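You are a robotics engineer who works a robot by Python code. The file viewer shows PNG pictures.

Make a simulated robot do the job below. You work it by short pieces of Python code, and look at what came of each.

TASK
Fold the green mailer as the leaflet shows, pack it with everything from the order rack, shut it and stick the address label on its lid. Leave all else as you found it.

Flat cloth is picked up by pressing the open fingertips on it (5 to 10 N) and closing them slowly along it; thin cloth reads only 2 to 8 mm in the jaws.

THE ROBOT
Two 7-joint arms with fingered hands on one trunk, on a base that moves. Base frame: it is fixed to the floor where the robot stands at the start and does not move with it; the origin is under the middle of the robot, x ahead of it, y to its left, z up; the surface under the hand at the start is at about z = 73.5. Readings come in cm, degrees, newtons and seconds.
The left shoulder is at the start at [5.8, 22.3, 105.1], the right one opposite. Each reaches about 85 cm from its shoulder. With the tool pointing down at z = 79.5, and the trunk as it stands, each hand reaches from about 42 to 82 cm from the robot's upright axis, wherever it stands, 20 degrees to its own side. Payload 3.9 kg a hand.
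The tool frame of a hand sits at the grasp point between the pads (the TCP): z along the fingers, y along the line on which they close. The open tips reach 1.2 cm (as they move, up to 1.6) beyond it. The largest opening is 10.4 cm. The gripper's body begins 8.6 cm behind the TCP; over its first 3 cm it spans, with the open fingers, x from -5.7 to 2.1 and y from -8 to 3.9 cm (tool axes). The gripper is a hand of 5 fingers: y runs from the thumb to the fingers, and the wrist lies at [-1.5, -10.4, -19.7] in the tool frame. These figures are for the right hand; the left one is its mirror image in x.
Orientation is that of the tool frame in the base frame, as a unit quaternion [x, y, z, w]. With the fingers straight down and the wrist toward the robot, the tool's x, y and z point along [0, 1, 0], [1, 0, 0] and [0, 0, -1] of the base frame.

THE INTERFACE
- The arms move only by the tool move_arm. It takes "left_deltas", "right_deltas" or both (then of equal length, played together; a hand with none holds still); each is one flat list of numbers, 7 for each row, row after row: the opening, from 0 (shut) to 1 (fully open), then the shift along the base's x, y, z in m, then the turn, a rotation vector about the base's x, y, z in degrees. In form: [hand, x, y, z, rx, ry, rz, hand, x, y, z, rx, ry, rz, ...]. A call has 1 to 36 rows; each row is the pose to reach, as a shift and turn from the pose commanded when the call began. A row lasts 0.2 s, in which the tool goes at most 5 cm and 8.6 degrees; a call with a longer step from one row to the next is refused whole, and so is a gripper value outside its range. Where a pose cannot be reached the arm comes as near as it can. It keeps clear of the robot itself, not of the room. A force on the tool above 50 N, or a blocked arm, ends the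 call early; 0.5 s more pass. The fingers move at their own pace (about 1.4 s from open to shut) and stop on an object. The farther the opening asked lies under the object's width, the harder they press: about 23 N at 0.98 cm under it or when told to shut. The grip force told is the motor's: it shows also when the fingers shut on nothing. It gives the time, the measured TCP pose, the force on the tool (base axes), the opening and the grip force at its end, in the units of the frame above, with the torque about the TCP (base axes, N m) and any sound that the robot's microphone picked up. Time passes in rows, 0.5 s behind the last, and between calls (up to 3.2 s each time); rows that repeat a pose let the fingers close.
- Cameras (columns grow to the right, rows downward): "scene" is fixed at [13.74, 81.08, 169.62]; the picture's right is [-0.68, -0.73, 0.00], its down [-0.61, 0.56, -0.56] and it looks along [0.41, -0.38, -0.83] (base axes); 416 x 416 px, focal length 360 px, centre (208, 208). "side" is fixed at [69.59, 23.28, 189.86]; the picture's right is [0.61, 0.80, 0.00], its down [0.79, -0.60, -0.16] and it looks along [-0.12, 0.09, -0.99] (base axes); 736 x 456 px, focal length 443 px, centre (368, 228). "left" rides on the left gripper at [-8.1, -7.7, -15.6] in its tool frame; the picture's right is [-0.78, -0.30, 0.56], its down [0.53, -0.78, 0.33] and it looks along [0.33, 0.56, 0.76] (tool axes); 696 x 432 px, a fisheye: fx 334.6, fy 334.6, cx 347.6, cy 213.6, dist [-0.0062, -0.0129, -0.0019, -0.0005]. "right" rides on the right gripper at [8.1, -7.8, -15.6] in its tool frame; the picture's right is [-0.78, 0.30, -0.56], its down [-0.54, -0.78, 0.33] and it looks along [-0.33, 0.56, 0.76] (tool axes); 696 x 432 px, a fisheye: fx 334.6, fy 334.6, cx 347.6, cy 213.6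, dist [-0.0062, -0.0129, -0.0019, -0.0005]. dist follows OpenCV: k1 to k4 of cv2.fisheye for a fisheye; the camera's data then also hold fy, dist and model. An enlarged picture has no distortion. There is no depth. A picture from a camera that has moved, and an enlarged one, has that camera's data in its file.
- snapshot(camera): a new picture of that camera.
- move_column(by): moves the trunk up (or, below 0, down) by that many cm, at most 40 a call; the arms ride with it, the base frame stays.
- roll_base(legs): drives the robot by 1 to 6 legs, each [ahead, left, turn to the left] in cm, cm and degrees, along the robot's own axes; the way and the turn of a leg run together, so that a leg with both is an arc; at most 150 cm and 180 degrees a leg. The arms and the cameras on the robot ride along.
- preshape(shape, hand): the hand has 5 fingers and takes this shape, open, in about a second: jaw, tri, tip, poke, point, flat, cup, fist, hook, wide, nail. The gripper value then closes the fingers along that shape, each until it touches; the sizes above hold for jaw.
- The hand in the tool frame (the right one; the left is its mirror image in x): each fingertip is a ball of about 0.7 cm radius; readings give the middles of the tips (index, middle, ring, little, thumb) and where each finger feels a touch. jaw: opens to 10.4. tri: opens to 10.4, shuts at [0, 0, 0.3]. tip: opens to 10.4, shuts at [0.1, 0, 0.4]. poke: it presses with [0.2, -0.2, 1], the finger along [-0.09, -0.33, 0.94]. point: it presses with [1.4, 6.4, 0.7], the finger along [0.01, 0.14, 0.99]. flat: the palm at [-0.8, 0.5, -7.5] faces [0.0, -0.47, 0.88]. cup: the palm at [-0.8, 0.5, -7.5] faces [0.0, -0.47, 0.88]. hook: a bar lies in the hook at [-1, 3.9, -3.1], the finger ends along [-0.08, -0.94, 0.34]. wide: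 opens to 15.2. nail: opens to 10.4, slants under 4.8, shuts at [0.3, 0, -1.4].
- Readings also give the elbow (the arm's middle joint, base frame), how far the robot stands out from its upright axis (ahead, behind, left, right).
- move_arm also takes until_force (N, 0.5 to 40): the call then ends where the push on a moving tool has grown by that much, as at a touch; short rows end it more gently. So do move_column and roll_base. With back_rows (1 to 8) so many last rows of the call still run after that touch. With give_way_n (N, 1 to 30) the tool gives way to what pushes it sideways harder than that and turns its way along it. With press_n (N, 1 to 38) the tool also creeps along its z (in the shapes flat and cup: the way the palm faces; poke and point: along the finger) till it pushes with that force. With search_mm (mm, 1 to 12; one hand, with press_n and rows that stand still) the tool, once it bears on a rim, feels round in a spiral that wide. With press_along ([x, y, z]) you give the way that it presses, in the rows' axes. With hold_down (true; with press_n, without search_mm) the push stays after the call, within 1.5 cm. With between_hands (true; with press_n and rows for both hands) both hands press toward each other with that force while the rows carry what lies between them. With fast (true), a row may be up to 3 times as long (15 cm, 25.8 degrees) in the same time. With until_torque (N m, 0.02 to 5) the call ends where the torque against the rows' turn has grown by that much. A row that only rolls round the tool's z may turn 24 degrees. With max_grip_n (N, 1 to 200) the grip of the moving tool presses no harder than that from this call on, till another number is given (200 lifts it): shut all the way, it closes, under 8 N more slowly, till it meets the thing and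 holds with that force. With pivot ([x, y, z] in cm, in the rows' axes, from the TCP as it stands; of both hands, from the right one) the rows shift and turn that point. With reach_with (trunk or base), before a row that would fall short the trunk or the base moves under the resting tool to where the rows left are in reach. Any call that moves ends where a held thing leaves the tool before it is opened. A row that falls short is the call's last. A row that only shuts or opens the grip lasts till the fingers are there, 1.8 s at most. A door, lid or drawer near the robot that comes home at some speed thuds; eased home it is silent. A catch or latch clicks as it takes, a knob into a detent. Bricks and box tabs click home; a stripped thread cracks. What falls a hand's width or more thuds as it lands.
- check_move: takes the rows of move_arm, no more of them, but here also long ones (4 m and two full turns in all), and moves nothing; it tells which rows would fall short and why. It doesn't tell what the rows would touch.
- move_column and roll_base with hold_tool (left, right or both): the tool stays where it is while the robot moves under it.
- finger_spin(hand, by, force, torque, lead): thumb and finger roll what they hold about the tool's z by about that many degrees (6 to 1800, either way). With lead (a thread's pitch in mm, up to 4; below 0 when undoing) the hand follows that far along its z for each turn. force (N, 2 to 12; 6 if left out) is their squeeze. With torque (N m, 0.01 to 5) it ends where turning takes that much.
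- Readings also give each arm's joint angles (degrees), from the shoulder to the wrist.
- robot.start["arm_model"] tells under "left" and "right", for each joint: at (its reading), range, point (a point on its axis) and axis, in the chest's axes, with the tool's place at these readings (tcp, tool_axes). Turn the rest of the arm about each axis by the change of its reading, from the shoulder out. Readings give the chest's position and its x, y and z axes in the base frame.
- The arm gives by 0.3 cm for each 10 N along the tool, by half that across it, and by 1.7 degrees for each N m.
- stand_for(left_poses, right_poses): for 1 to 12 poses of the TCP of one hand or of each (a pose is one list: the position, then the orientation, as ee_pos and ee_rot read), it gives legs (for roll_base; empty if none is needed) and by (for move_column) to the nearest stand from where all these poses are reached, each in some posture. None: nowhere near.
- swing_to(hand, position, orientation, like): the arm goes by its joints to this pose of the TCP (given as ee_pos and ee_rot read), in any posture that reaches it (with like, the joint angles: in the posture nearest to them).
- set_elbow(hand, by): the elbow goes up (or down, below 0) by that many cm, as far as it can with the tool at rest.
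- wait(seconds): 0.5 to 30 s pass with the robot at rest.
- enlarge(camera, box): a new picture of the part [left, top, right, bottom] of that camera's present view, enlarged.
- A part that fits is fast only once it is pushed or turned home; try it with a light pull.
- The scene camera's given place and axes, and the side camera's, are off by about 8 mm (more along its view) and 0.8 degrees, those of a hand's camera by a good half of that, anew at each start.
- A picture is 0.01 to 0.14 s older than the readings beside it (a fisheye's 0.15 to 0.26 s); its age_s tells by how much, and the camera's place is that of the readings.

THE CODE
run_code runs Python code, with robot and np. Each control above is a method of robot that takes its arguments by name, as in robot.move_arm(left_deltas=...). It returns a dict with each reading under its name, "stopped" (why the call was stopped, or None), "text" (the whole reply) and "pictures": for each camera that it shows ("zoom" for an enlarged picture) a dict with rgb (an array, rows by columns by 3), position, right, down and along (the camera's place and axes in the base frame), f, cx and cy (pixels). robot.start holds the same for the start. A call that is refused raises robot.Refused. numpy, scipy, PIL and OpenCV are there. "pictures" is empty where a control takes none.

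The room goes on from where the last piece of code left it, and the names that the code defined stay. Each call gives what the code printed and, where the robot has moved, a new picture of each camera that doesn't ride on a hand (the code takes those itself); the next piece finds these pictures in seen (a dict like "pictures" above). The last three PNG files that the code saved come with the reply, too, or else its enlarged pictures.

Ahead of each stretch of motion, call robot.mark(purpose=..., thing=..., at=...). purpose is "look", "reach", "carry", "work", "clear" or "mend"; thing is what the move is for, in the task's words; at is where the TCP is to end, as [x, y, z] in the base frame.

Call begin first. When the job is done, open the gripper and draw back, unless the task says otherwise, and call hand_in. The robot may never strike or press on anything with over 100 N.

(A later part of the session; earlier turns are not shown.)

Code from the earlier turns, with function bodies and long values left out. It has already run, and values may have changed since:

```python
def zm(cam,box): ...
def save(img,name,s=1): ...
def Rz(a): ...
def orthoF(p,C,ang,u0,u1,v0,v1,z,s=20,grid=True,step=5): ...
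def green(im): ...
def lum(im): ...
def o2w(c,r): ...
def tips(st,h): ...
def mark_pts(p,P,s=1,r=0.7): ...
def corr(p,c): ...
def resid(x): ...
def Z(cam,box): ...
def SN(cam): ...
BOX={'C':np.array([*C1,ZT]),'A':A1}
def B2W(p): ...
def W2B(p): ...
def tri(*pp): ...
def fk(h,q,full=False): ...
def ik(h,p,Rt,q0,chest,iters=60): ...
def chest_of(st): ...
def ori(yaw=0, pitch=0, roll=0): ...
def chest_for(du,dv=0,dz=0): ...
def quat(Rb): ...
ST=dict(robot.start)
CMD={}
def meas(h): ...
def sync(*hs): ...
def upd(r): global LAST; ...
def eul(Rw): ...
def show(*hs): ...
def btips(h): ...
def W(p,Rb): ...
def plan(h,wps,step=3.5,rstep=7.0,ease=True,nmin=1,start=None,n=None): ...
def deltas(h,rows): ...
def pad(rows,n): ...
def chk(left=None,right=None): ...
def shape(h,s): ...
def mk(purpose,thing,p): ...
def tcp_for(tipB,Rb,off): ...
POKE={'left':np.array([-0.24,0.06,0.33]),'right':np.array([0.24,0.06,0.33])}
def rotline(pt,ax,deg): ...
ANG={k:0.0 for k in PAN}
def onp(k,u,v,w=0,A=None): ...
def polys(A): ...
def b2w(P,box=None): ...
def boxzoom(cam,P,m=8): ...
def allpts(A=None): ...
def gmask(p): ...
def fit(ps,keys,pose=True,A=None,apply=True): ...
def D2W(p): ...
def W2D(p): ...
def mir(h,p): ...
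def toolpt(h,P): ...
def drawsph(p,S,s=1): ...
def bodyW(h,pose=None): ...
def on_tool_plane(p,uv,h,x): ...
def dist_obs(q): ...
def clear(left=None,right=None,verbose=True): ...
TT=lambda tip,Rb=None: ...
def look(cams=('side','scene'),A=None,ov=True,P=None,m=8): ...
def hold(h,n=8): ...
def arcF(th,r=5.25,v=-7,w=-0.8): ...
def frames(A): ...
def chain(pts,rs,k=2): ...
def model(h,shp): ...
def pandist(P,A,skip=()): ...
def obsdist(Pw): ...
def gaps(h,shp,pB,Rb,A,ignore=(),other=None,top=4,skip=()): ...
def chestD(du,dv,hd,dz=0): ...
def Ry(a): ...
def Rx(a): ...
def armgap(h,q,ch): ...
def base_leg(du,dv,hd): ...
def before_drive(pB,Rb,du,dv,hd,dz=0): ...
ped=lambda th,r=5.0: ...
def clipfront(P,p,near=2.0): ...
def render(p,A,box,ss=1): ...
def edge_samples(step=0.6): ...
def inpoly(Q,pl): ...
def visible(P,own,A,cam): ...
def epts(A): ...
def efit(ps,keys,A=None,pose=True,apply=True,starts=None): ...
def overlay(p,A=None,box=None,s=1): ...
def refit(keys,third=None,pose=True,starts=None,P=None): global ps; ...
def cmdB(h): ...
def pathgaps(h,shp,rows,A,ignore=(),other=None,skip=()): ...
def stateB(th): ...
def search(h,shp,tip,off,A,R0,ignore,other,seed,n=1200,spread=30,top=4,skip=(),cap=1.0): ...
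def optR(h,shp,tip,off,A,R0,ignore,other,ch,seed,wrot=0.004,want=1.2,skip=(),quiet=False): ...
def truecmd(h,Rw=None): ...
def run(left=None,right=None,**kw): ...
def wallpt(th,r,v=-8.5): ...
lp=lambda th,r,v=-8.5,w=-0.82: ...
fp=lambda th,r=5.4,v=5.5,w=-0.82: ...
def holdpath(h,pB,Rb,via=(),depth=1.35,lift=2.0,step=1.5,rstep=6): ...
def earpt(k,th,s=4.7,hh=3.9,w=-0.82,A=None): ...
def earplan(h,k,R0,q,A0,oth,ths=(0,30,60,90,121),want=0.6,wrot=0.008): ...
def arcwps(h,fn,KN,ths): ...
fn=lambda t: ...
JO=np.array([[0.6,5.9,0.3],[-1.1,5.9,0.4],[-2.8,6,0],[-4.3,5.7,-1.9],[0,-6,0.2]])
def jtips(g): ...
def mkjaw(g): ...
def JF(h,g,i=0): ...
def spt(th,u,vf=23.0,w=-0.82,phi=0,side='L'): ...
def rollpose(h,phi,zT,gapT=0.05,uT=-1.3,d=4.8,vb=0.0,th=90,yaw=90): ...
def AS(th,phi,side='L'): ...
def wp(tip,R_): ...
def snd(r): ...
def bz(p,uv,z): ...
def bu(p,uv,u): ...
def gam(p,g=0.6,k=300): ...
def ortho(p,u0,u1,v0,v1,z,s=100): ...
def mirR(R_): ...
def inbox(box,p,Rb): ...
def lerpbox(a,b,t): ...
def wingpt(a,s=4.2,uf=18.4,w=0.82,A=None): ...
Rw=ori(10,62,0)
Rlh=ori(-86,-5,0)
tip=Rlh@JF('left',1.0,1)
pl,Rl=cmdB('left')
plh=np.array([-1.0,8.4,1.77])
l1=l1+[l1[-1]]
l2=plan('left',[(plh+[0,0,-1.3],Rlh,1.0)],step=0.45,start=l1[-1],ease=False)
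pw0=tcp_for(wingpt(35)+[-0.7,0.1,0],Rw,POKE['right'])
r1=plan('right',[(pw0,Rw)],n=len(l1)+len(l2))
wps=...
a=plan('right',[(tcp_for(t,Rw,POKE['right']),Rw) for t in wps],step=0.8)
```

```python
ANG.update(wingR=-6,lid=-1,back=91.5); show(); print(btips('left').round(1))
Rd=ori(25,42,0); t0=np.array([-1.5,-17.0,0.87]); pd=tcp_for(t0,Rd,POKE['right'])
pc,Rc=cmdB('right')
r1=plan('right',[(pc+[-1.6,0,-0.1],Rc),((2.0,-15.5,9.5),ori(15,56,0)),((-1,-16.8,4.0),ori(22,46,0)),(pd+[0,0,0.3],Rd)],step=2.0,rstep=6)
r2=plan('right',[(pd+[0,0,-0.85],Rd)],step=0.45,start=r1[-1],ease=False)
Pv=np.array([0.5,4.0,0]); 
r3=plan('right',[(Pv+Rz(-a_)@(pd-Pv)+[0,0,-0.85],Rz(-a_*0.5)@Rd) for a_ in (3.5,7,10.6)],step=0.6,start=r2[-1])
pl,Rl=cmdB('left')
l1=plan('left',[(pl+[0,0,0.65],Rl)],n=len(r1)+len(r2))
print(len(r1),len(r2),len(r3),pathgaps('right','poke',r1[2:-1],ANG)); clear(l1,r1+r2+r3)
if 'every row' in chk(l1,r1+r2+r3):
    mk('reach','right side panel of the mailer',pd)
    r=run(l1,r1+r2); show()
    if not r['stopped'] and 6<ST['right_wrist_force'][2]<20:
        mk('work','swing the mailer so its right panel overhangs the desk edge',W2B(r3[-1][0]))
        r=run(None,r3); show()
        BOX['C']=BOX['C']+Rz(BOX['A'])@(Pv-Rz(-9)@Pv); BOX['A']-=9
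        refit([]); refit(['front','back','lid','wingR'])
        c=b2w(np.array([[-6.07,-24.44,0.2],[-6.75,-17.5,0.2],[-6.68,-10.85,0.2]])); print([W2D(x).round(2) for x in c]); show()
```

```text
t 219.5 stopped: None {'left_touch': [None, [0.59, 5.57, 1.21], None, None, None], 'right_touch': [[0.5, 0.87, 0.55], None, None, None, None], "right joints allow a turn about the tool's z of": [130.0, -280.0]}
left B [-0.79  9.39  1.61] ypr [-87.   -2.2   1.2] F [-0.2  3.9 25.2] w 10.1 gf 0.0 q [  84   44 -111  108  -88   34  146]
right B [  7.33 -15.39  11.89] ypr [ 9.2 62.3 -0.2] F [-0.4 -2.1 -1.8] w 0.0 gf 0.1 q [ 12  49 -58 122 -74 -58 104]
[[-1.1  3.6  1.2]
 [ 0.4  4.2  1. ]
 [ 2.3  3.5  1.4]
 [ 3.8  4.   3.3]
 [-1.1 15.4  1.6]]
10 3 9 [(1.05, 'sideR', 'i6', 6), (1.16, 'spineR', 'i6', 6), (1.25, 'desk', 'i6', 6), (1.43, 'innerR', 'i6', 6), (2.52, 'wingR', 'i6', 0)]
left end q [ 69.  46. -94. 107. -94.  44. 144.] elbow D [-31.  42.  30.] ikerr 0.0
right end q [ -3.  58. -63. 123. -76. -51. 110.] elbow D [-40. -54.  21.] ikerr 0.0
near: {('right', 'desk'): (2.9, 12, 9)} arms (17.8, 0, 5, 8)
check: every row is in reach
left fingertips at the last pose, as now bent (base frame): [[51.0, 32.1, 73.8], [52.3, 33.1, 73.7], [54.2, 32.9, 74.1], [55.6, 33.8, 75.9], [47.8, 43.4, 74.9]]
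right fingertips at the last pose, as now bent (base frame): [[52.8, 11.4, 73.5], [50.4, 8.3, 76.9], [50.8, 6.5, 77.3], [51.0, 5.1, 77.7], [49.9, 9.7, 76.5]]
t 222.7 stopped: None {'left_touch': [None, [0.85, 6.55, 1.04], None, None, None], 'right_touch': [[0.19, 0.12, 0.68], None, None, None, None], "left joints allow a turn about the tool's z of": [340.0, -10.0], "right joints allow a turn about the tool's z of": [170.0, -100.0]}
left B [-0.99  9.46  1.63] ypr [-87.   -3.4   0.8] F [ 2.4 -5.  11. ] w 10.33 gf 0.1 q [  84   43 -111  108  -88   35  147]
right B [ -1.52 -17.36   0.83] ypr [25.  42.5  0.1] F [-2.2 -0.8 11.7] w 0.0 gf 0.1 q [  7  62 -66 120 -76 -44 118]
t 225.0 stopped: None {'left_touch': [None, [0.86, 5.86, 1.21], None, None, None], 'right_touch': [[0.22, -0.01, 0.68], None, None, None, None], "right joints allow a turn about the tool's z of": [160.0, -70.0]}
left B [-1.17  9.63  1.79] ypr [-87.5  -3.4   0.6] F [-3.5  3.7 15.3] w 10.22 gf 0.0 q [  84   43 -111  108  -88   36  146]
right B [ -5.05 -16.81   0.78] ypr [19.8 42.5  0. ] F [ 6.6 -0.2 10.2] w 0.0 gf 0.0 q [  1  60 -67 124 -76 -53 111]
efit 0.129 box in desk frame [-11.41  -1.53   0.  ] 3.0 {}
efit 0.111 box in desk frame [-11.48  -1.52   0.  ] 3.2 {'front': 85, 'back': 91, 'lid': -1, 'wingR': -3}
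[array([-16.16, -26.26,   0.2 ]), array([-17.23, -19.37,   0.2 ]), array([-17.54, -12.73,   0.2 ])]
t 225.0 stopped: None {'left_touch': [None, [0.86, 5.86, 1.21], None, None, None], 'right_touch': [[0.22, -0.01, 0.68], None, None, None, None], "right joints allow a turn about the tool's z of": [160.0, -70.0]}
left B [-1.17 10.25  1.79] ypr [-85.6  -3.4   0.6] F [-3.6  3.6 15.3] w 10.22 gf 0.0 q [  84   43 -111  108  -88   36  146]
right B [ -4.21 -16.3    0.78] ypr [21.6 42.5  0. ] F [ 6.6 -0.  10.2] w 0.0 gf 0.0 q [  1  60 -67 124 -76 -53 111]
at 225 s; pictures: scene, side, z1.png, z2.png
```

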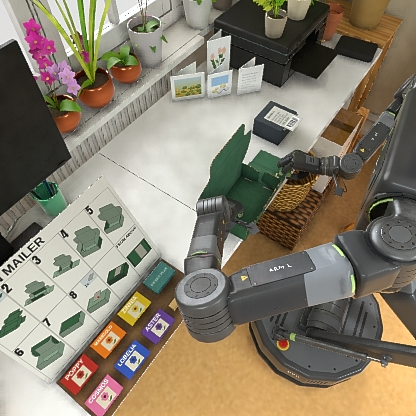

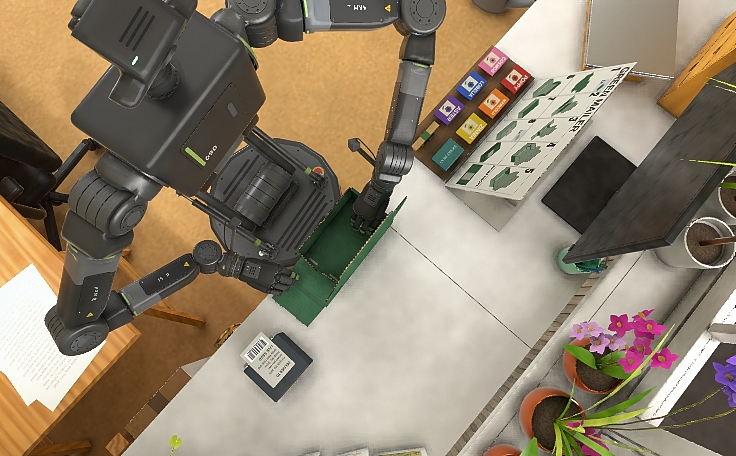

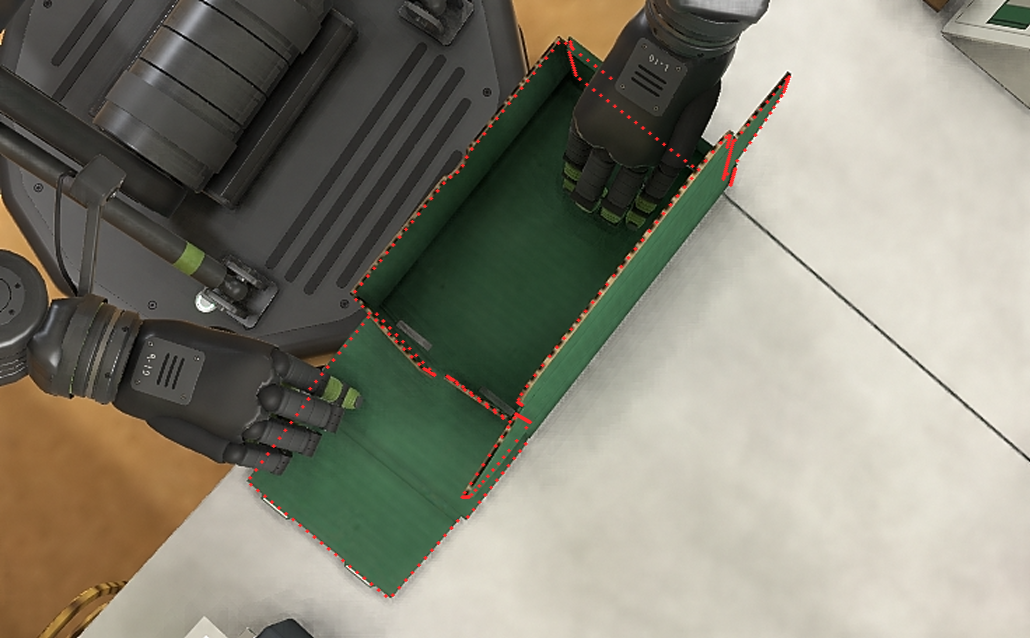

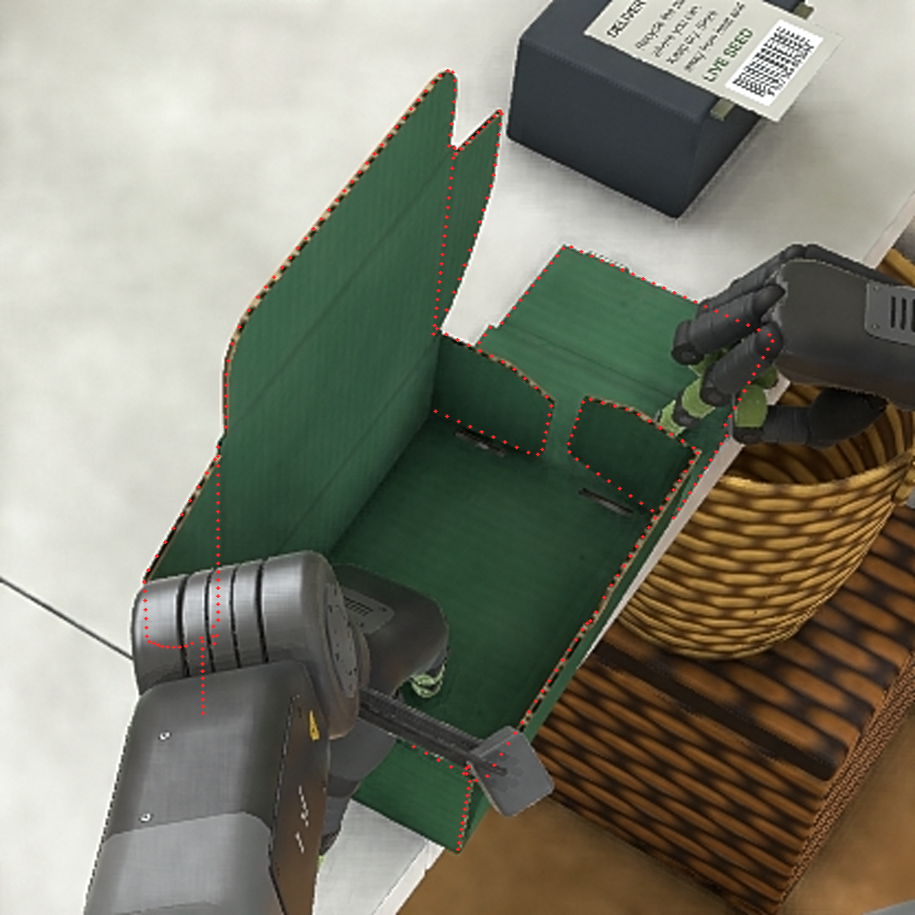

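```python
pl=W2B(meas('left')[0]); Rl=cmdB('left')[1]
l1=plan('left',[(pl+[0,0,0.6],Rl),(pl+[-0.8,0,4.5],ori(-82,-1,0)),((-3.0,9.0,9.3),ori(-74,4,0))],step=1.6,rstep=5)
print(pathgaps('left',mkjaw(1.0),l1[2:],ANG))
pm=W2B(meas('right')[0]); Rd=ori(24,45,0); pd=tcp_for(np.array([-0.3,-17.0,0.87]),Rd,POKE['right'])
r1=plan('right',[(pm+[0.2,0,0.7],cmdB('right')[1]),(pd+[-1.2,0,1.0],Rd),(pd+[0,0,0.3],Rd)],n=len(l1))
r2=plan('right',[(pd+[0,0,-0.8],Rd)],step=0.45,start=r1[-1],ease=False)
r3=plan('right',[(pd+[-3.7,0.3,-0.8],Rd)],step=0.6,start=r2[-1])
print(len(l1),gaps('right','poke',pd,Rd,ANG,('i6','i5','i4')))
if 'every row' in chk(l1,r1+r2+r3):
    mk('mend','set the finger on the right side panel again',pd)
    r=run(l1,r1+r2); show()
    if not r['stopped'] and 6<ST['right_wrist_force'][2]<20:
        mk('work','draw the mailer so its right panel overhangs the desk edge',W2B(r3[-1][0]))
        r=run(None,r3); show()
        BOX['C']=BOX['C']+Rz(BOX['A'])@np.array([-2,0,0]); BOX['A']-=4
        refit([]); refit(['front','back','lid','wingR'])
        c=b2w(np.array([[-6.07,-24.44,0.2],[-6.75,-17.5,0.2],[-6.68,-10.85,0.2]])); print([W2D(x).round(2) for x in c]); show()
```

```text
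[(2.21, 'lid', 'b7', 0), (2.21, 'wingL', 'b7', 0), (2.28, 'back', 'l5', 0), (2.52, 'floor', 'm6', 0), (2.72, 'desk', 'm6', 0)]
8 [(0.39, 'innerR', 't2'), (0.48, 'desk', 't2'), (0.59, 'spineR', 't3'), (0.74, 'sideR', 't4')]
check: every row is in reach
left fingertips at the last pose, as now bent (base frame): [[50.5, 30.4, 82.9], [51.8, 31.5, 82.7], [53.5, 31.9, 83.1], [54.7, 33.1, 84.9], [45.2, 41.0, 82.6]]
right fingertips at the last pose, as now bent (base frame): [[53.7, 10.7, 73.7], [51.2, 7.3, 76.8], [51.6, 5.6, 77.2], [51.9, 4.2, 77.5], [50.6, 8.7, 76.4]]
t 228.6 stopped: None {'right_touch': [[0.29, -0.05, 0.64], None, None, None, [0.09, -5.15, -4.51]], "left joints allow a turn about the tool's z of": [340.0, 0.0], "right joints allow a turn about the tool's z of": [180.0, -110.0]}
left B [-3.07  8.93  9.58] ypr [-74.9   1.6  -0.8] F [-0.2  0.5  0.5] w 10.36 gf 0.1 q [  90   50 -108  122  -96   36  169]
right B [ -0.36 -17.38   0.66] ypr [24.3 45.3 -0.1] F [-1.8 -1.  11.2] w 0.0 gf 0.1 q [  4  61 -64 118 -80 -47 120]
t 230.7 stopped: None {'right_touch': [[0.23, 0.02, 0.67], None, None, None, [-0.03, -5.17, -4.55]], "right joints allow a turn about the tool's z of": [180.0, -270.0]}
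left B [-2.94  8.93  9.52] ypr [-74.9   1.5  -0.9] F [-0.5  0.5  0.1] w 10.36 gf 0.0 q [  91   50 -109  122  -95   35  170]
right B [ -3.77 -17.15   0.82] ypr [24.1 45.4 -0.1] F [ 3.  -1.2  9.9] w 0.0 gf 0.1 q [  1  62 -67 121 -84 -52 119]
efit 0.121 box in desk frame [-14.27  -2.08   0.  ] -1.8 {}
efit 0.119 box in desk frame [-14.23  -2.08   0.  ] -1.8 {'front': 84, 'back': 92, 'lid': -2, 'wingR': -3}
[array([-21.08, -26.32,   0.2 ]), array([-21.54, -19.36,   0.2 ]), array([-21.26, -12.71,   0.2 ])]
t 230.7 stopped: None {'right_touch': [[0.23, 0.02, 0.67], None, None, None, [-0.03, -5.17, -4.55]], "right joints allow a turn about the tool's z of": [180.0, -270.0]}
left B [-0.99  9.29  9.52] ypr [-69.8   1.5  -0.9] F [-0.5  0.5  0.1] w 10.36 gf 0.0 q [  91   50 -109  122  -95   35  170]
right B [  0.49 -16.77   0.82] ypr [29.2 45.4 -0.1] F [ 3.1 -0.9  9.9] w 0.0 gf 0.1 q [  1  62 -67 121 -84 -52 119]
at 231 s; pictures: scene, side, z1.png, z2.png
```

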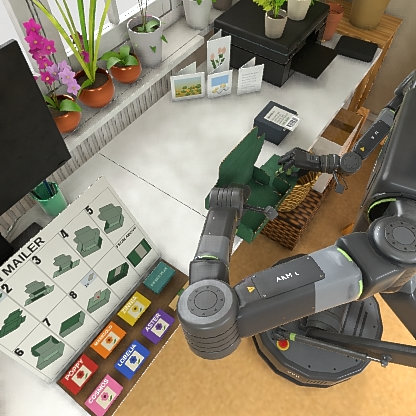

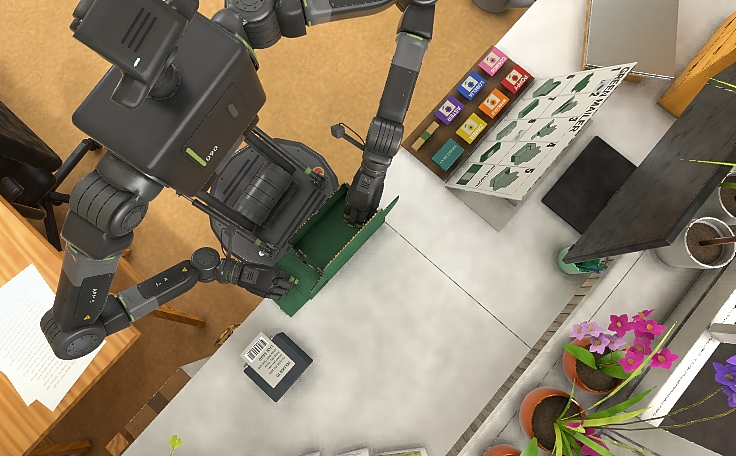

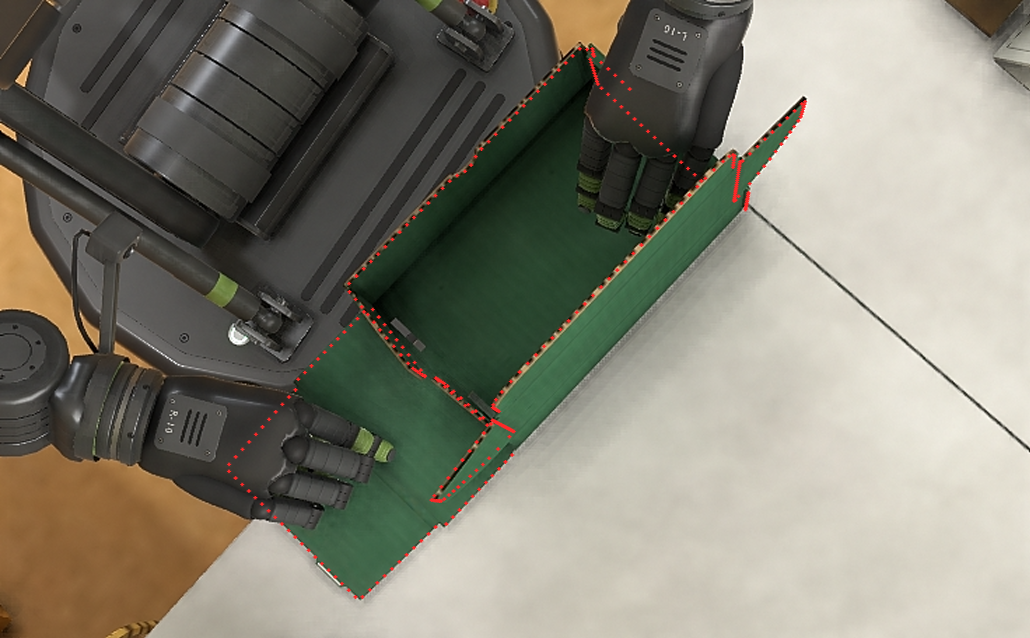

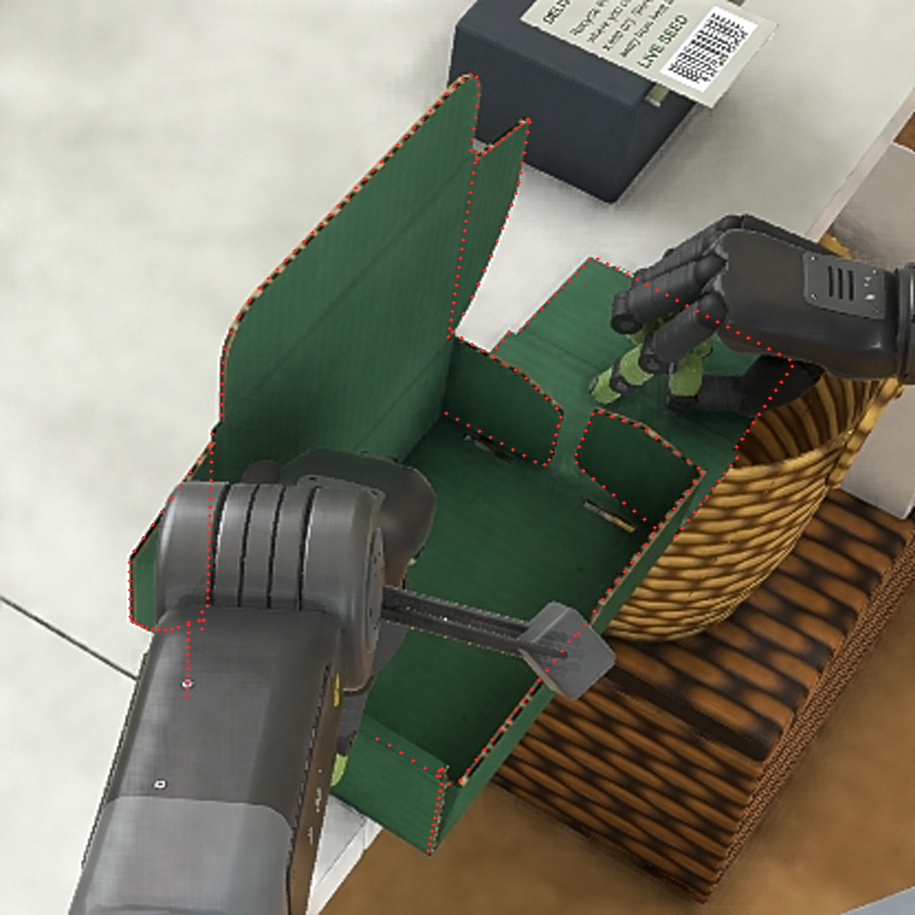

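```python
shape('left','poke'); truecmd('left',None); show()
ch=chest_of(ST); qL=np.array(ST['left_joint angles'])
for R_ in ((-62,20,0),(-72,22,0),(-80,24,0)):
    Rb=ori(*R_); ph=tcp_for(np.array([0.4,0.8,0.85]),Rb,POKE['left'])
    l1=plan('left',[((-1.0,5.5,9.2),ori((R_[0]-70)/2,12,0)),((0,1.8,5.5),ori(R_[0],R_[1]-4,0)),(ph+[0,0,1.5],Rb),(ph+[0,0,0.2],Rb)],step=1.8,rstep=5)
    print(R_,len(l1),pathgaps('left','poke',l1[:-2],ANG)); clear(l1,None); chk(l1,None)
```

```text
left poke [[-0.26, -0.04, 0.21], [0.9, -0.27, -4.48], [2.51, -0.62, -5.36], [3.85, -0.81, -5.59], [-1.44, 0.14, -3.56]] 0.0
t 232.3 stopped: None {'right_touch': [[0.13, -0.45, 0.62], None, None, None, None]}
left B [-1.06  9.49  9.64] ypr [-69.2   1.7  -0.8] F [-0.1  0.4  0.3] w 0.0 gf 0.1 q [  91   50 -109  122  -96   35  170]
right B [  0.1  -16.44   0.83] ypr [29.3 45.6  0.2] F [ 0.1  2.9 13.5] w 0.0 gf 0.0 q [  1  62 -67 122 -84 -52 120]
(-62, 20, 0) 10 [(1.12, 'lid', 'l2', 7), (1.42, 'back', 'l2', 7), (1.84, 'wingL', 'l0', 0), (2.14, 'innerL', 'i6', 0), (2.14, 'spineL', 'i6', 0)]
left end q [  26.   36.  -54.  113. -121.   41.  156.] elbow D [-41.  36.  15.] ikerr 0.0
right end q [  0.  61. -66. 120. -84. -51. 119.] elbow D [-39. -55.  23.] ikerr 0.0
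near: {} arms (18.6, 9, 5, 5)
check: every row is in reach
left fingertips at the last pose, as now bent (base frame): [[50.8, 27.6, 74.6], [50.7, 29.8, 79.0], [51.6, 31.2, 79.6], [52.5, 32.2, 79.9], [49.3, 27.8, 78.3]]
(-72, 22, 0) 10 [(0.97, 'lid', 'l2', 7), (1.29, 'back', 'l2', 7), (1.85, 'wingL', 'l0', 0), (2.13, 'tuck', 'b7', 0), (2.14, 'innerL', 'i6', 0)]
left end q [ 61.  43. -95. 107. -88.  17. 140.] elbow D [-31.  40.  26.] ikerr 0.0
right end q [  0.  61. -66. 120. -84. -51. 119.] elbow D [-39. -55.  23.] ikerr 0.0
near: {} arms (19.1, 9, 5, 5)
check: every row is in reach
left fingertips at the last pose, as now bent (base frame): [[50.9, 27.6, 74.5], [51.0, 30.0, 78.9], [52.2, 31.2, 79.5], [53.2, 32.0, 79.8], [49.3, 28.2, 78.2]]
(-80, 24, 0) 10 [(0.73, 'lid', 'b7', 7), (1.28, 'back', 'l2', 7), (1.74, 'wingL', 'b4', 7), (1.95, 'innerL', 't1', 7), (1.95, 'spineL', 't1', 7)]
left end q [ 58.  41. -90. 102. -65.  26. 113.] elbow D [-32.  40.  25.] ikerr 0.0
right end q [  0.  61. -66. 120. -84. -51. 119.] elbow D [-39. -55.  23.] ikerr 0.0
near: {} arms (19.6, 8, 5, 5)
check: every row is in reach
left fingertips at the last pose, as now bent (base frame): [[50.9, 27.6, 74.5], [51.3, 30.1, 78.8], [52.6, 31.2, 79.4], [53.8, 31.8, 79.7], [49.4, 28.6, 78.2]]
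at 232 s; pictures: scene, side
```

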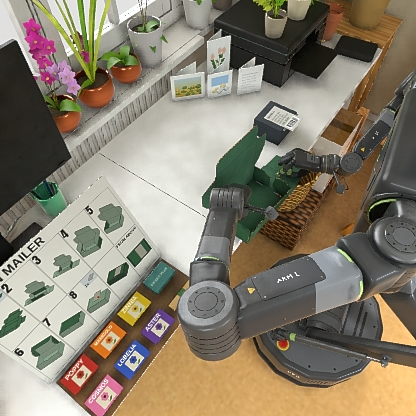

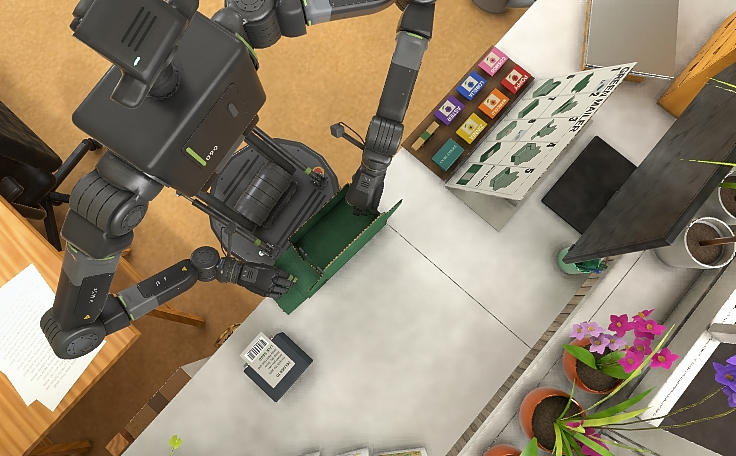

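```python
Rh=ori(-70,19,0); ph=tcp_for(np.array([1.65,2.0,0.85]),Rh,POKE['left']); print(gaps('left','poke',ph,Rh,ANG,('i6','i5','i4')))
l1=plan('left',[((-1.0,6.0,9.2),ori(-70,10,0)),((0,2.8,5.5),ori(-70,16,0)),(ph+[-1.2,0,1.5],Rh),(ph+[-0.7,0,0.3],Rh)],step=1.8,rstep=5)
l2=plan('left',[(ph+[0,0,0.15],Rh),(ph+[0,0,-1.2],Rh)],step=0.5,start=l1[-1],ease=False)
print(pathgaps('left','poke',l1[:-1],ANG))
mk('reach','hold the mailer floor down',ph)
if 'every row' in chk(l1+l2,None):
    r=run(l1+l2,None); show()
    ch=chest_of(ST)
    pm=W2B(meas('right')[0])
    r1=plan('right',[(pm+[0,0,0.9],cmdB('right')[1]),((-5,-19.5,5.0),ori(24,54,0)),((-11.0,-22.0,5.5),ori(20,64,0))],step=2.0,rstep=6)
    print(pathgaps('right','poke',r1[2:],ANG)); clear(None,r1); c_=chk(None,r1)
    g=0.55; J=mkjaw(g); off=JF('right',g)
    def wp(tip,R_): Rb=ori(*R_); return (tcp_for(np.array(tip,float),Rb,off),Rb,g)
    ap=plan('right',[wp((-9.6,-22.2,3.5),(14,70,0)),wp((-9.0,-22.2,-1.2),(10,75,0)),wp((-7.4,-22.2,-2.8),(8,77,0)),wp((-4.9,-22.2,-2.7),(8,77,0))],step=1.8,rstep=6,start=(*r1[-1][:2],1.0))
    print(pathgaps('right',J,ap[3:],ANG)); clear(None,r1+ap); c_=chk(None,r1+ap)
```

```text
[(-0.36, 'lid', 'l1'), (-0.34, 'back', 'l2'), (0.42, 'innerL', 'b9'), (0.42, 'spineL', 'b9')]
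[(0.64, 'back', 'l2', 7), (0.64, 'lid', 'l2', 7), (0.94, 'floor', 'i6', 7), (1.14, 'desk', 'i6', 7), (1.17, 'innerL', 't1', 7)]
check: every row is in reach
left fingertips at the last pose, as now bent (base frame): [[51.9, 29.0, 73.2], [52.1, 31.2, 77.6], [53.2, 32.4, 78.3], [54.2, 33.2, 78.5], [50.4, 29.4, 76.9]]
t 235.7 stopped: None {'left_touch': [[-0.53, 0.14, 1.02], None, None, [5.42, 1.97, -4.53], None], 'right_touch': [[0.22, -0.2, 0.57], None, None, None, None], "left joints allow a turn about the tool's z of": [0.0, 0.0]}
left B [1.76 2.09 1.23] ypr [-70.3  19.7  -0.1] F [-5.9  2.  23.6] w 0.0 gf 0.1 q [  66   42 -100  106  -90   16  146]
right B [  0.05 -16.49   0.84] ypr [29.4 45.5  0.1] F [-1.2  2.5 10.9] w 0.0 gf 0.0 q [  1  62 -67 122 -84 -52 119]
[(2.6, 'sideR', 'i6', 0), (2.63, 'spineR', 'i6', 0), (2.75, 'innerR', 'i6', 0), (2.8, 'desk', 'i6', 0), (4.87, 'earFR', 'i3', 0)]
left end q [ 61.  42. -94. 104. -92.  19. 145.] elbow D [-31.  40.  26.] ikerr 0.0
right end q [ -16.   61.  -74.  119. -114.  -85.  126.] elbow D [-45. -56.  23.] ikerr 0.0
near: {} arms (19.7, 0, 5, 5)
check: every row is in reach
right fingertips at the last pose, as now bent (base frame): [[43.5, 3.5, 79.0], [40.0, 0.2, 80.7], [40.0, -1.6, 80.8], [40.0, -3.0, 80.9], [39.7, 1.8, 80.5]]
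[(0.43, 'innerR', 'm4', 7), (1.44, 'desk', 'm6', 7), (3.48, 'spineR', 'i4', 7), (3.99, 'sideR', 'i3', 7), (8.55, 'disp', 'r6', 7)]
left end q [ 56.  42. -88. 104. -94.  23. 144.] elbow D [-32.  40.  24.] ikerr 0.0
right end q [  -9.   36.  -68.   77. -116.  -98.  142.] elbow D [-46. -46.  13.] ikerr 0.0
near: {} arms (19.7, 0, 5, 5)
check: every row is in reach
right fingertips at the last pose, as now bent (base frame): [[48.7, 3.4, 67.5], [44.3, 0.8, 68.2], [44.0, -0.9, 68.1], [43.7, -2.4, 68.0], [44.4, 2.4, 68.1]]
at 236 s; pictures: scene, side
```

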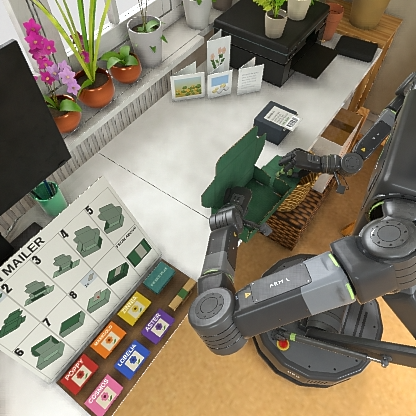

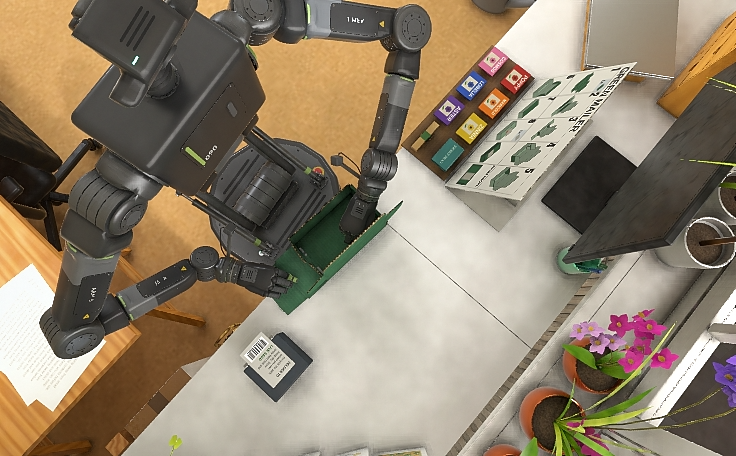

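```python
pS=Z('scene',[270,140,340,215]); pL=SN('left'); save(pS['rgb'],'z1.png',2.0); save(pL['rgb'],'z2.png',1.4); pD=Z('side',[195,300,265,370]); save(pD['rgb'],'z3.png',1.2)
```

```text
at 236 s; pictures: z1.png, z2.png, z3.png
```

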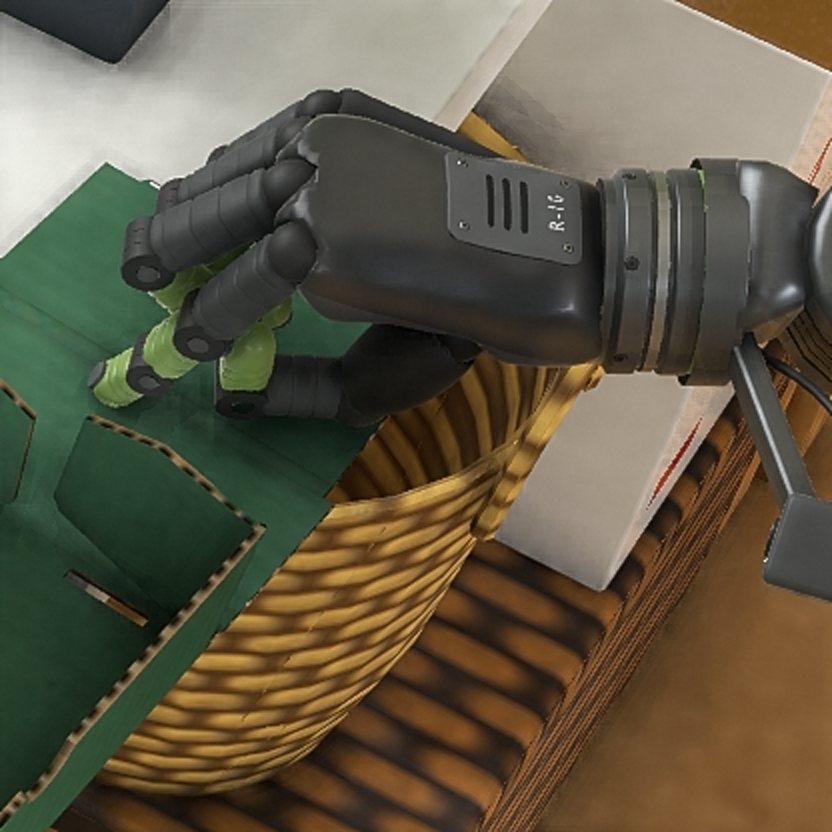

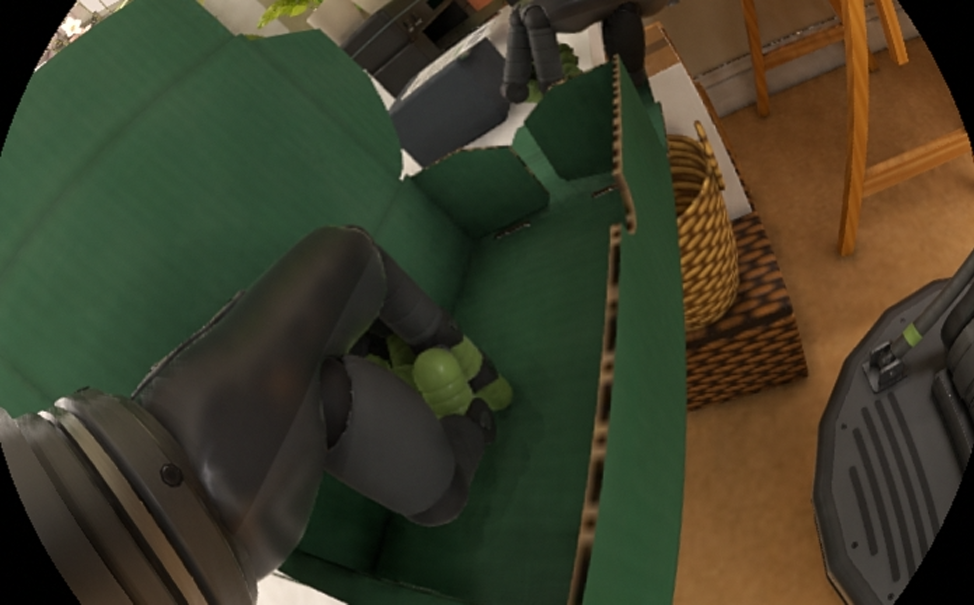

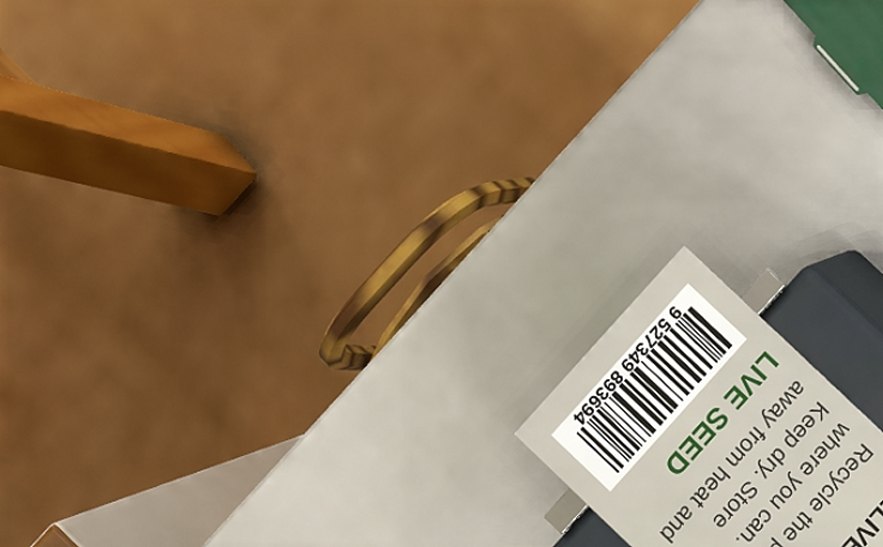

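```python
P,e=tri((pD,np.array([335,345])/1.2),(pL,np.array([699,124])/1.4)); print('handle',W2D(P).round(1),round(e,1))
P,e=tri((pD,np.array([335,345])/1.2),(pS,np.array([595,370])/2.0)); print('handle',W2D(P).round(1),round(e,1))
LIFT=[(0,-4.9,(8,77,0)),(10,-4.85,(10,76,0)),(20,-4.8,(15,73,0)),(35,-4.75,(30,67,0)),(50,-4.6,(50,60,0)),(62,-4.0,(65,55,0)),(74,-3.0,(78,50,0)),(84,-2.1,(86,46,0))]
wl=[wp(spt(th,u,22.5,side='R'),R_) for th,u,R_ in LIFT]
RW=[]
for phi,zT,gp in ((0,7.0,5.2),(20,6.6,3.6),(45,6.0,2.0),(70,5.2,0.8),(90,4.5,0.25),(115,3.9,0.1),(145,3.1,0.1),(180,1.9,0.1)):
    pB,Rb,g_,pt=rollpose('right',phi,zT,gp,d=4.7); RW.append((pB,Rb,min(g_,0.57) if phi<80 else g_))
sparse=[r1[-1],ap[3],ap[-1]]+[(*W(w[0],w[1]),w[2]) for w in wl+RW]
print(chk(None,sparse)[:10]); li=plan('right',wl,step=1.5,rstep=6,start=ap[-1]); ro=plan('right',RW,step=0.9,rstep=4.5,start=li[-1]); clear(None,r1+ap+li); clear(None,r1+ap+li+ro)
```

```text
handle [-23.  -50.8 -21. ] 0.2
handle [-23.1 -51.7 -25.9] 0.8
check: right hand would fall short: row 10, 11, 12, 13, 14, 15, 16, 17 (row 10: joint 3, 7 at its end (1 is at the shoulder); short by 1.7 cm and 9.0 degrees; another posture of the arm reaches the last pose; with reach_with the robot looks for a place from which the rows are in reach)
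right fingertips at the last pose, as now bent (base frame): [[50.9, 16.1, 75.5], [52.1, 15.3, 80.4], [53.8, 15.1, 81.2], [55.1, 15.1, 81.9], [50.6, 15.2, 79.9]]
right hand
left end q [ 48.  41. -78. 104. -97.  29. 143.] elbow D [-34.  39.  22.] ikerr 0.0
right end q [ 105.   70. -145.  118. -142.  -44.  170.] elbow D [-27. -56.  41.] ikerr 9.4
near: {} arms (19.7, 0, 5, 5)
left end q [ 43.  40. -71. 104. -99.  33. 142.] elbow D [-36.  38.  20.] ikerr 0.0
right end q [  81.   58. -116.  121. -102.   21.  160.] elbow D [-21. -51.  35.] ikerr 11.3
near: {('right', 'disp'): (3.1, 42, 0)} arms (10.0, 53, 5, 6)
at 236 s; pictures: scene, side
```

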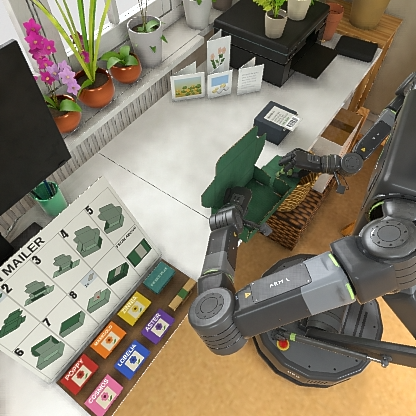

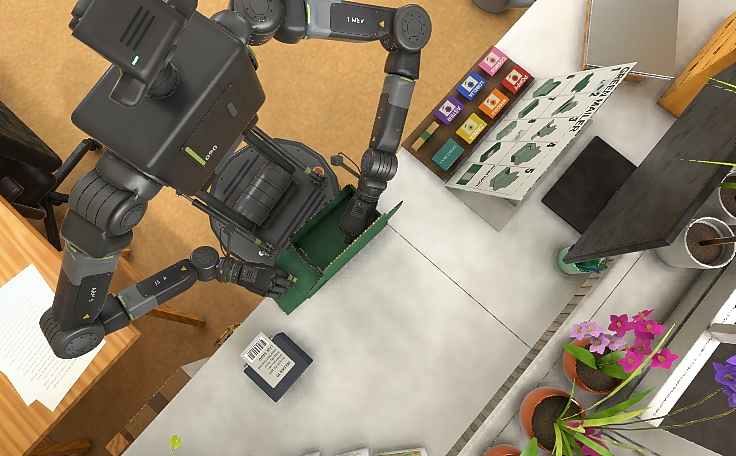

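```python
ch=chest_of(ST); qR=np.array(ST['right_joint angles'])
keys=[('now',*CMD['right'])]+[('pre',*r1[-1][:2]),('under',*ap[-1][:2])]+[('th%d'%L_[0],*W(w[0],w[1])) for L_,w in zip(LIFT,wl) if L_[0] in (20,50,62,84)]+[('roll%d'%i,*W(RW[i][0],RW[i][1])) for i in (2,4,6,7)]
q=np.array([-47,-3,5,119,-26,37,26.])
for n,p_,R_ in keys:
    q2,ep,er,pts=ik('right',p_,R_,q,ch,200); print(n,q2.round(),round(ep,1),round(er,1),'elbow D',W2D(pts[3]).round()); q=q2
```

```text
now [-37.  20.  -6. 121. -30.   6.  41.] 0.0 0.0 elbow D [-60. -41.  15.]
pre [-57.  -7.  13. 119. -26.  50.  30.] 0.0 0.0 elbow D [-71. -28.  22.]
under [-30. -11.  18.  77. -18.  74.  14.] 0.0 0.0 elbow D [-60. -24.  12.]
th20 [-40.  -8.  14.  98. -20.  60.  22.] 0.0 0.0 elbow D [-65. -27.  15.]
th50 [-45.  27.   9. 116. -28.  45.  50.] 0.0 0.0 elbow D [-61. -46.  19.]
th62 [-39.  43.   5. 117. -30.  44.  61.] 0.0 0.0 elbow D [-54. -52.  21.]
th84 [-10.  61. -16. 114. -36.  46.  78.] 0.0 0.0 elbow D [-41. -56.  24.]
roll2 [  6.  58. -31. 115. -46.  42.  88.] 0.0 0.0 elbow D [-37. -54.  22.]
roll4 [ 22.  60. -48. 118. -67.  34. 110.] 0.0 0.0 elbow D [-33. -54.  24.]
roll6 [  43.   57.  -68.  123. -106.   45.  154.] 0.0 0.0 elbow D [-27. -52.  25.]
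roll7 [  41.   58.  -67.  121. -105.   43.  150.] 0.0 0.0 elbow D [-27. -52.  25.]
at 236 s; pictures: none, as the robot has not moved
```

```python
pm=W2B(meas('right')[0])
r0=plan('right',[(pm+[0,0,0.9],cmdB('right')[1]),((-2.5,-18.5,4.0),ori(28,46,0))],step=1.6,rstep=6)
mk('clear','right side panel',W2B(r0[-1][0]))
r=run(None,r0)
mk('reach','under the right side panel',W2B(ap[-1][0]))
r=upd(robot.set_elbow(hand='right',by=-12)); show(); print(r['text'][:200], W2D(np.array(r['right_elbow'])))
truecmd('right',CMD['right'][1])
r1=plan('right',[((-6.5,-20.5,5.2),ori(24,55,0)),((-11.0,-22.0,5.5),ori(20,64,0))],step=2.0,rstep=6)
ap=plan('right',[wp((-9.6,-22.2,3.5),(14,70,0)),wp((-9.0,-22.2,-1.2),(11,75,0)),wp((-7.4,-22.2,-2.8),(10,77,0)),wp((-4.9,-22.2,-2.7),(10,77,0))],step=1.8,rstep=6,start=(*r1[-1][:2],1.0))
sparse=[r1[len(r1)//2],r1[-1],ap[3],ap[-1]]+[(*W(w[0],w[1]),w[2]) for w in wl+RW]
c_=chk(None,sparse); clear(None,r1+ap)
```

```text
t 239.5 stopped: None {'left_touch': [[-0.56, 0.4, 1.1], None, None, None, None], 'right hand out of reach, approached as far as the arm can': 'row 1'}
left B [1.94 2.14 1.11] ypr [-70.5  19.6  -0.1] F [-6.7  5.1 22.8] w 0.0 gf 0.0 q [  66   42 -100  106  -89   16  146]
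right B [ -2.4  -18.58   3.99] ypr [28.3 46.  -0.1] F [ 0.2 -0.  -1.6] w 0.0 gf 0.0 q [ -45   28   -5  129 -139   -8  154]
time_s: 239.5
left_ee_pos: [52.28, 29.1, 74.61]
left_ee_rot: [0.955, 0.245, 0.041, 0.165]
left_wrist_force: [-7.4, 4.0, 22.8]
left_ft_torque: [-0.19, 0.1, -0.07]
left_width: 0.0
left_grasp_force: 0.0
 [-60.62671663 -45.46524751  19.39      ]
check: right hand would fall short: row 11, 12, 13, 14, 15, 16, 17, 18 (row 11: joint 3, 7 at its end (1 is at the shoulder); short by 1.7 cm and 9.0 degrees; another posture of the arm reaches the last pose; with reach_with the robot looks for a place from which the rows are in reach)
right fingertips at the last pose, as now bent (base frame): [[50.8, 15.8, 75.6], [52.1, 15.2, 80.4], [53.8, 15.1, 81.2], [55.1, 15.1, 81.8], [50.6, 15.2, 79.8]]
left end q [ 56.  42. -89. 105. -94.  22. 145.] elbow D [-32.  40.  24.] ikerr 0.0
right end q [ -16.   34.  -53.   77. -126.  -91.  148.] elbow D [-49. -45.  13.] ikerr 0.0
near: {} arms (23.1, 0, 5, 5)
at 239 s; pictures: scene, side
```

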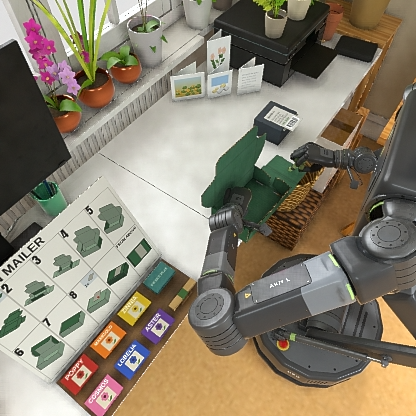

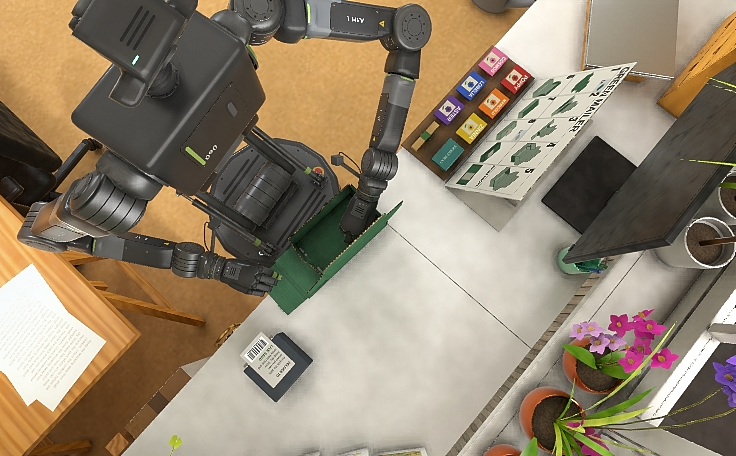

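```python
ch=chest_of(ST); qR=np.array(ST['right_joint angles'])
pP,RP=W((-11.0,-22.0,5.5),ori(20,64,0))
for seed in ([-57,-7,13,119,-26,50,30],[-55,10,0,120,-40,30,45]):
    q2,ep,er,pts=ik('right',pP,RP,np.array(seed,float),ch,200); print(q2.round(),ep.round(1),W2D(pts[3]).round())
    for t in np.linspace(0,1,7):
        pp,RR,pts,axs=fk('right',qR*(1-t)+q2*t,True); pw=ch[0]+ch[1]@pp; Rb=Rz(-BOX['A'])@ch[1]@RR
        print('  ',W2B(pw).round(1),gaps('right','poke',W2B(pw),Rb,ANG,top=2))
```

```text
[-57.  -6.  12. 119. -26.  50.  30.] 0.0 [-71. -28.  22.]
   [ -2.6 -18.6   4. ] [(2.91, 'innerR', 'i6'), (2.91, 'spineR', 'i6')]
   [ -4.8 -19.8  -0.7] [(-0.67, 'innerR', 'i5'), (0.4, 'spineR', 'i5')]
   [ -7.8 -19.2  -3.4] [(-0.43, 'innerR', 'r2'), (0.24, 'spineR', 'm2')]
   [-10.3 -17.8  -3.7] [(0.86, 'innerR', 'l2'), (1.65, 'sideR', 'm2')]
   [-11.4 -16.9  -1.8] [(2.78, 'innerR', 'l2'), (3.32, 'sideR', 'r2')]
   [-11.3 -18.    1.6] [(3.82, 'sideR', 'i6'), (4.16, 'spineR', 'i6')]
   [-11.  -22.    5.5] [(6.2, 'innerR', 'i6'), (6.96, 'spineR', 'i6')]
[-57.  -8.  13. 119. -28.  51.  31.] 0.0 [-71. -27.  22.]
   [ -2.6 -18.6   4. ] [(2.91, 'innerR', 'i6'), (2.91, 'spineR', 'i6')]
   [ -4.7 -19.8  -0.7] [(-0.69, 'innerR', 'i5'), (0.46, 'spineR', 'i5')]
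   [ -7.7 -19.3  -3.4] [(-0.42, 'innerR', 'r2'), (0.31, 'spineR', 'm2')]
   [-10.1 -17.9  -3.7] [(0.73, 'innerR', 'l2'), (1.5, 'sideR', 'm2')]
   [-11.2 -17.1  -1.8] [(2.64, 'innerR', 'l2'), (3.26, 'sideR', 'r2')]
   [-11.2 -18.1   1.5] [(3.72, 'sideR', 'i6'), (4.05, 'spineR', 'i6')]
   [-11.  -22.    5.5] [(6.2, 'innerR', 'i6'), (6.96, 'spineR', 'i6')]
at 239 s; pictures: none, as the robot has not moved
```

```python
def simswing(pB,Rb,seed):
    pP,RP=W(pB,Rb); q2,ep,er,pts=ik('right',pP,RP,np.array(seed,float),ch,200); out=[]
    for t in np.linspace(0,1,9):
        pp,RR,_,axs=fk('right',qR*(1-t)+q2*t,True); pw=ch[0]+ch[1]@pp; Rb_=Rz(-BOX['A'])@ch[1]@RR
        out.append((gaps('right','poke',W2B(pw),Rb_,ANG,top=1)[0],W2B(pw).round(1).tolist()))
    print(pB,q2.round(),ep.round(1),W2D(pts[3]).round(),min(out[1:]),'lowest',min(o[1][2] for o in out)); return q2
for pB,R_ in (((-6,-20.5,6.5),(26,50,0)),((-8,-21.5,7.0),(26,50,0)),((-8,-21.5,7.0),(26,55,0)),((-9,-22,8.0),(26,52,0)),((-11,-22,7.0),(24,56,0))):
    for seed in ([-55,15,5,128,-35,15,50],):
        simswing(pB,ori(*R_),seed)
```

```text
(-6, -20.5, 6.5) [-55.  10.   7. 132. -36.  19.  46.] 0.0 [-68. -37.  21.] ((0.28, 'innerR', 'i6'), [-4.6, -19.8, 1.4]) lowest 1.4
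(-8, -21.5, 7.0) [-59.   8.  10. 133. -36.  23.  45.] 0.0 [-70. -36.  23.] ((-0.2, 'innerR', 'i6'), [-5.6, -20.1, 0.9]) lowest 0.9
(-8, -21.5, 7.0) [-57.   4.  12. 129. -35.  32.  43.] 0.0 [-70. -34.  22.] ((-0.63, 'innerR', 'i6'), [-4.6, -20.0, 0.5]) lowest -0.3
(-9, -22, 8.0) [-61.   6.  12. 133. -34.  28.  45.] 0.0 [-71. -35.  24.] ((-0.53, 'innerR', 'i6'), [-6.3, -20.1, 0.6]) lowest 0.6
(-11, -22, 7.0) [-62.  -3.  13. 128. -34.  40.  40.] 0.0 [-72. -31.  25.] ((-0.75, 'innerR', 'i5'), [-5.7, -20.0, -0.5]) lowest -1.4
at 239 s; pictures: none, as the robot has not moved
```

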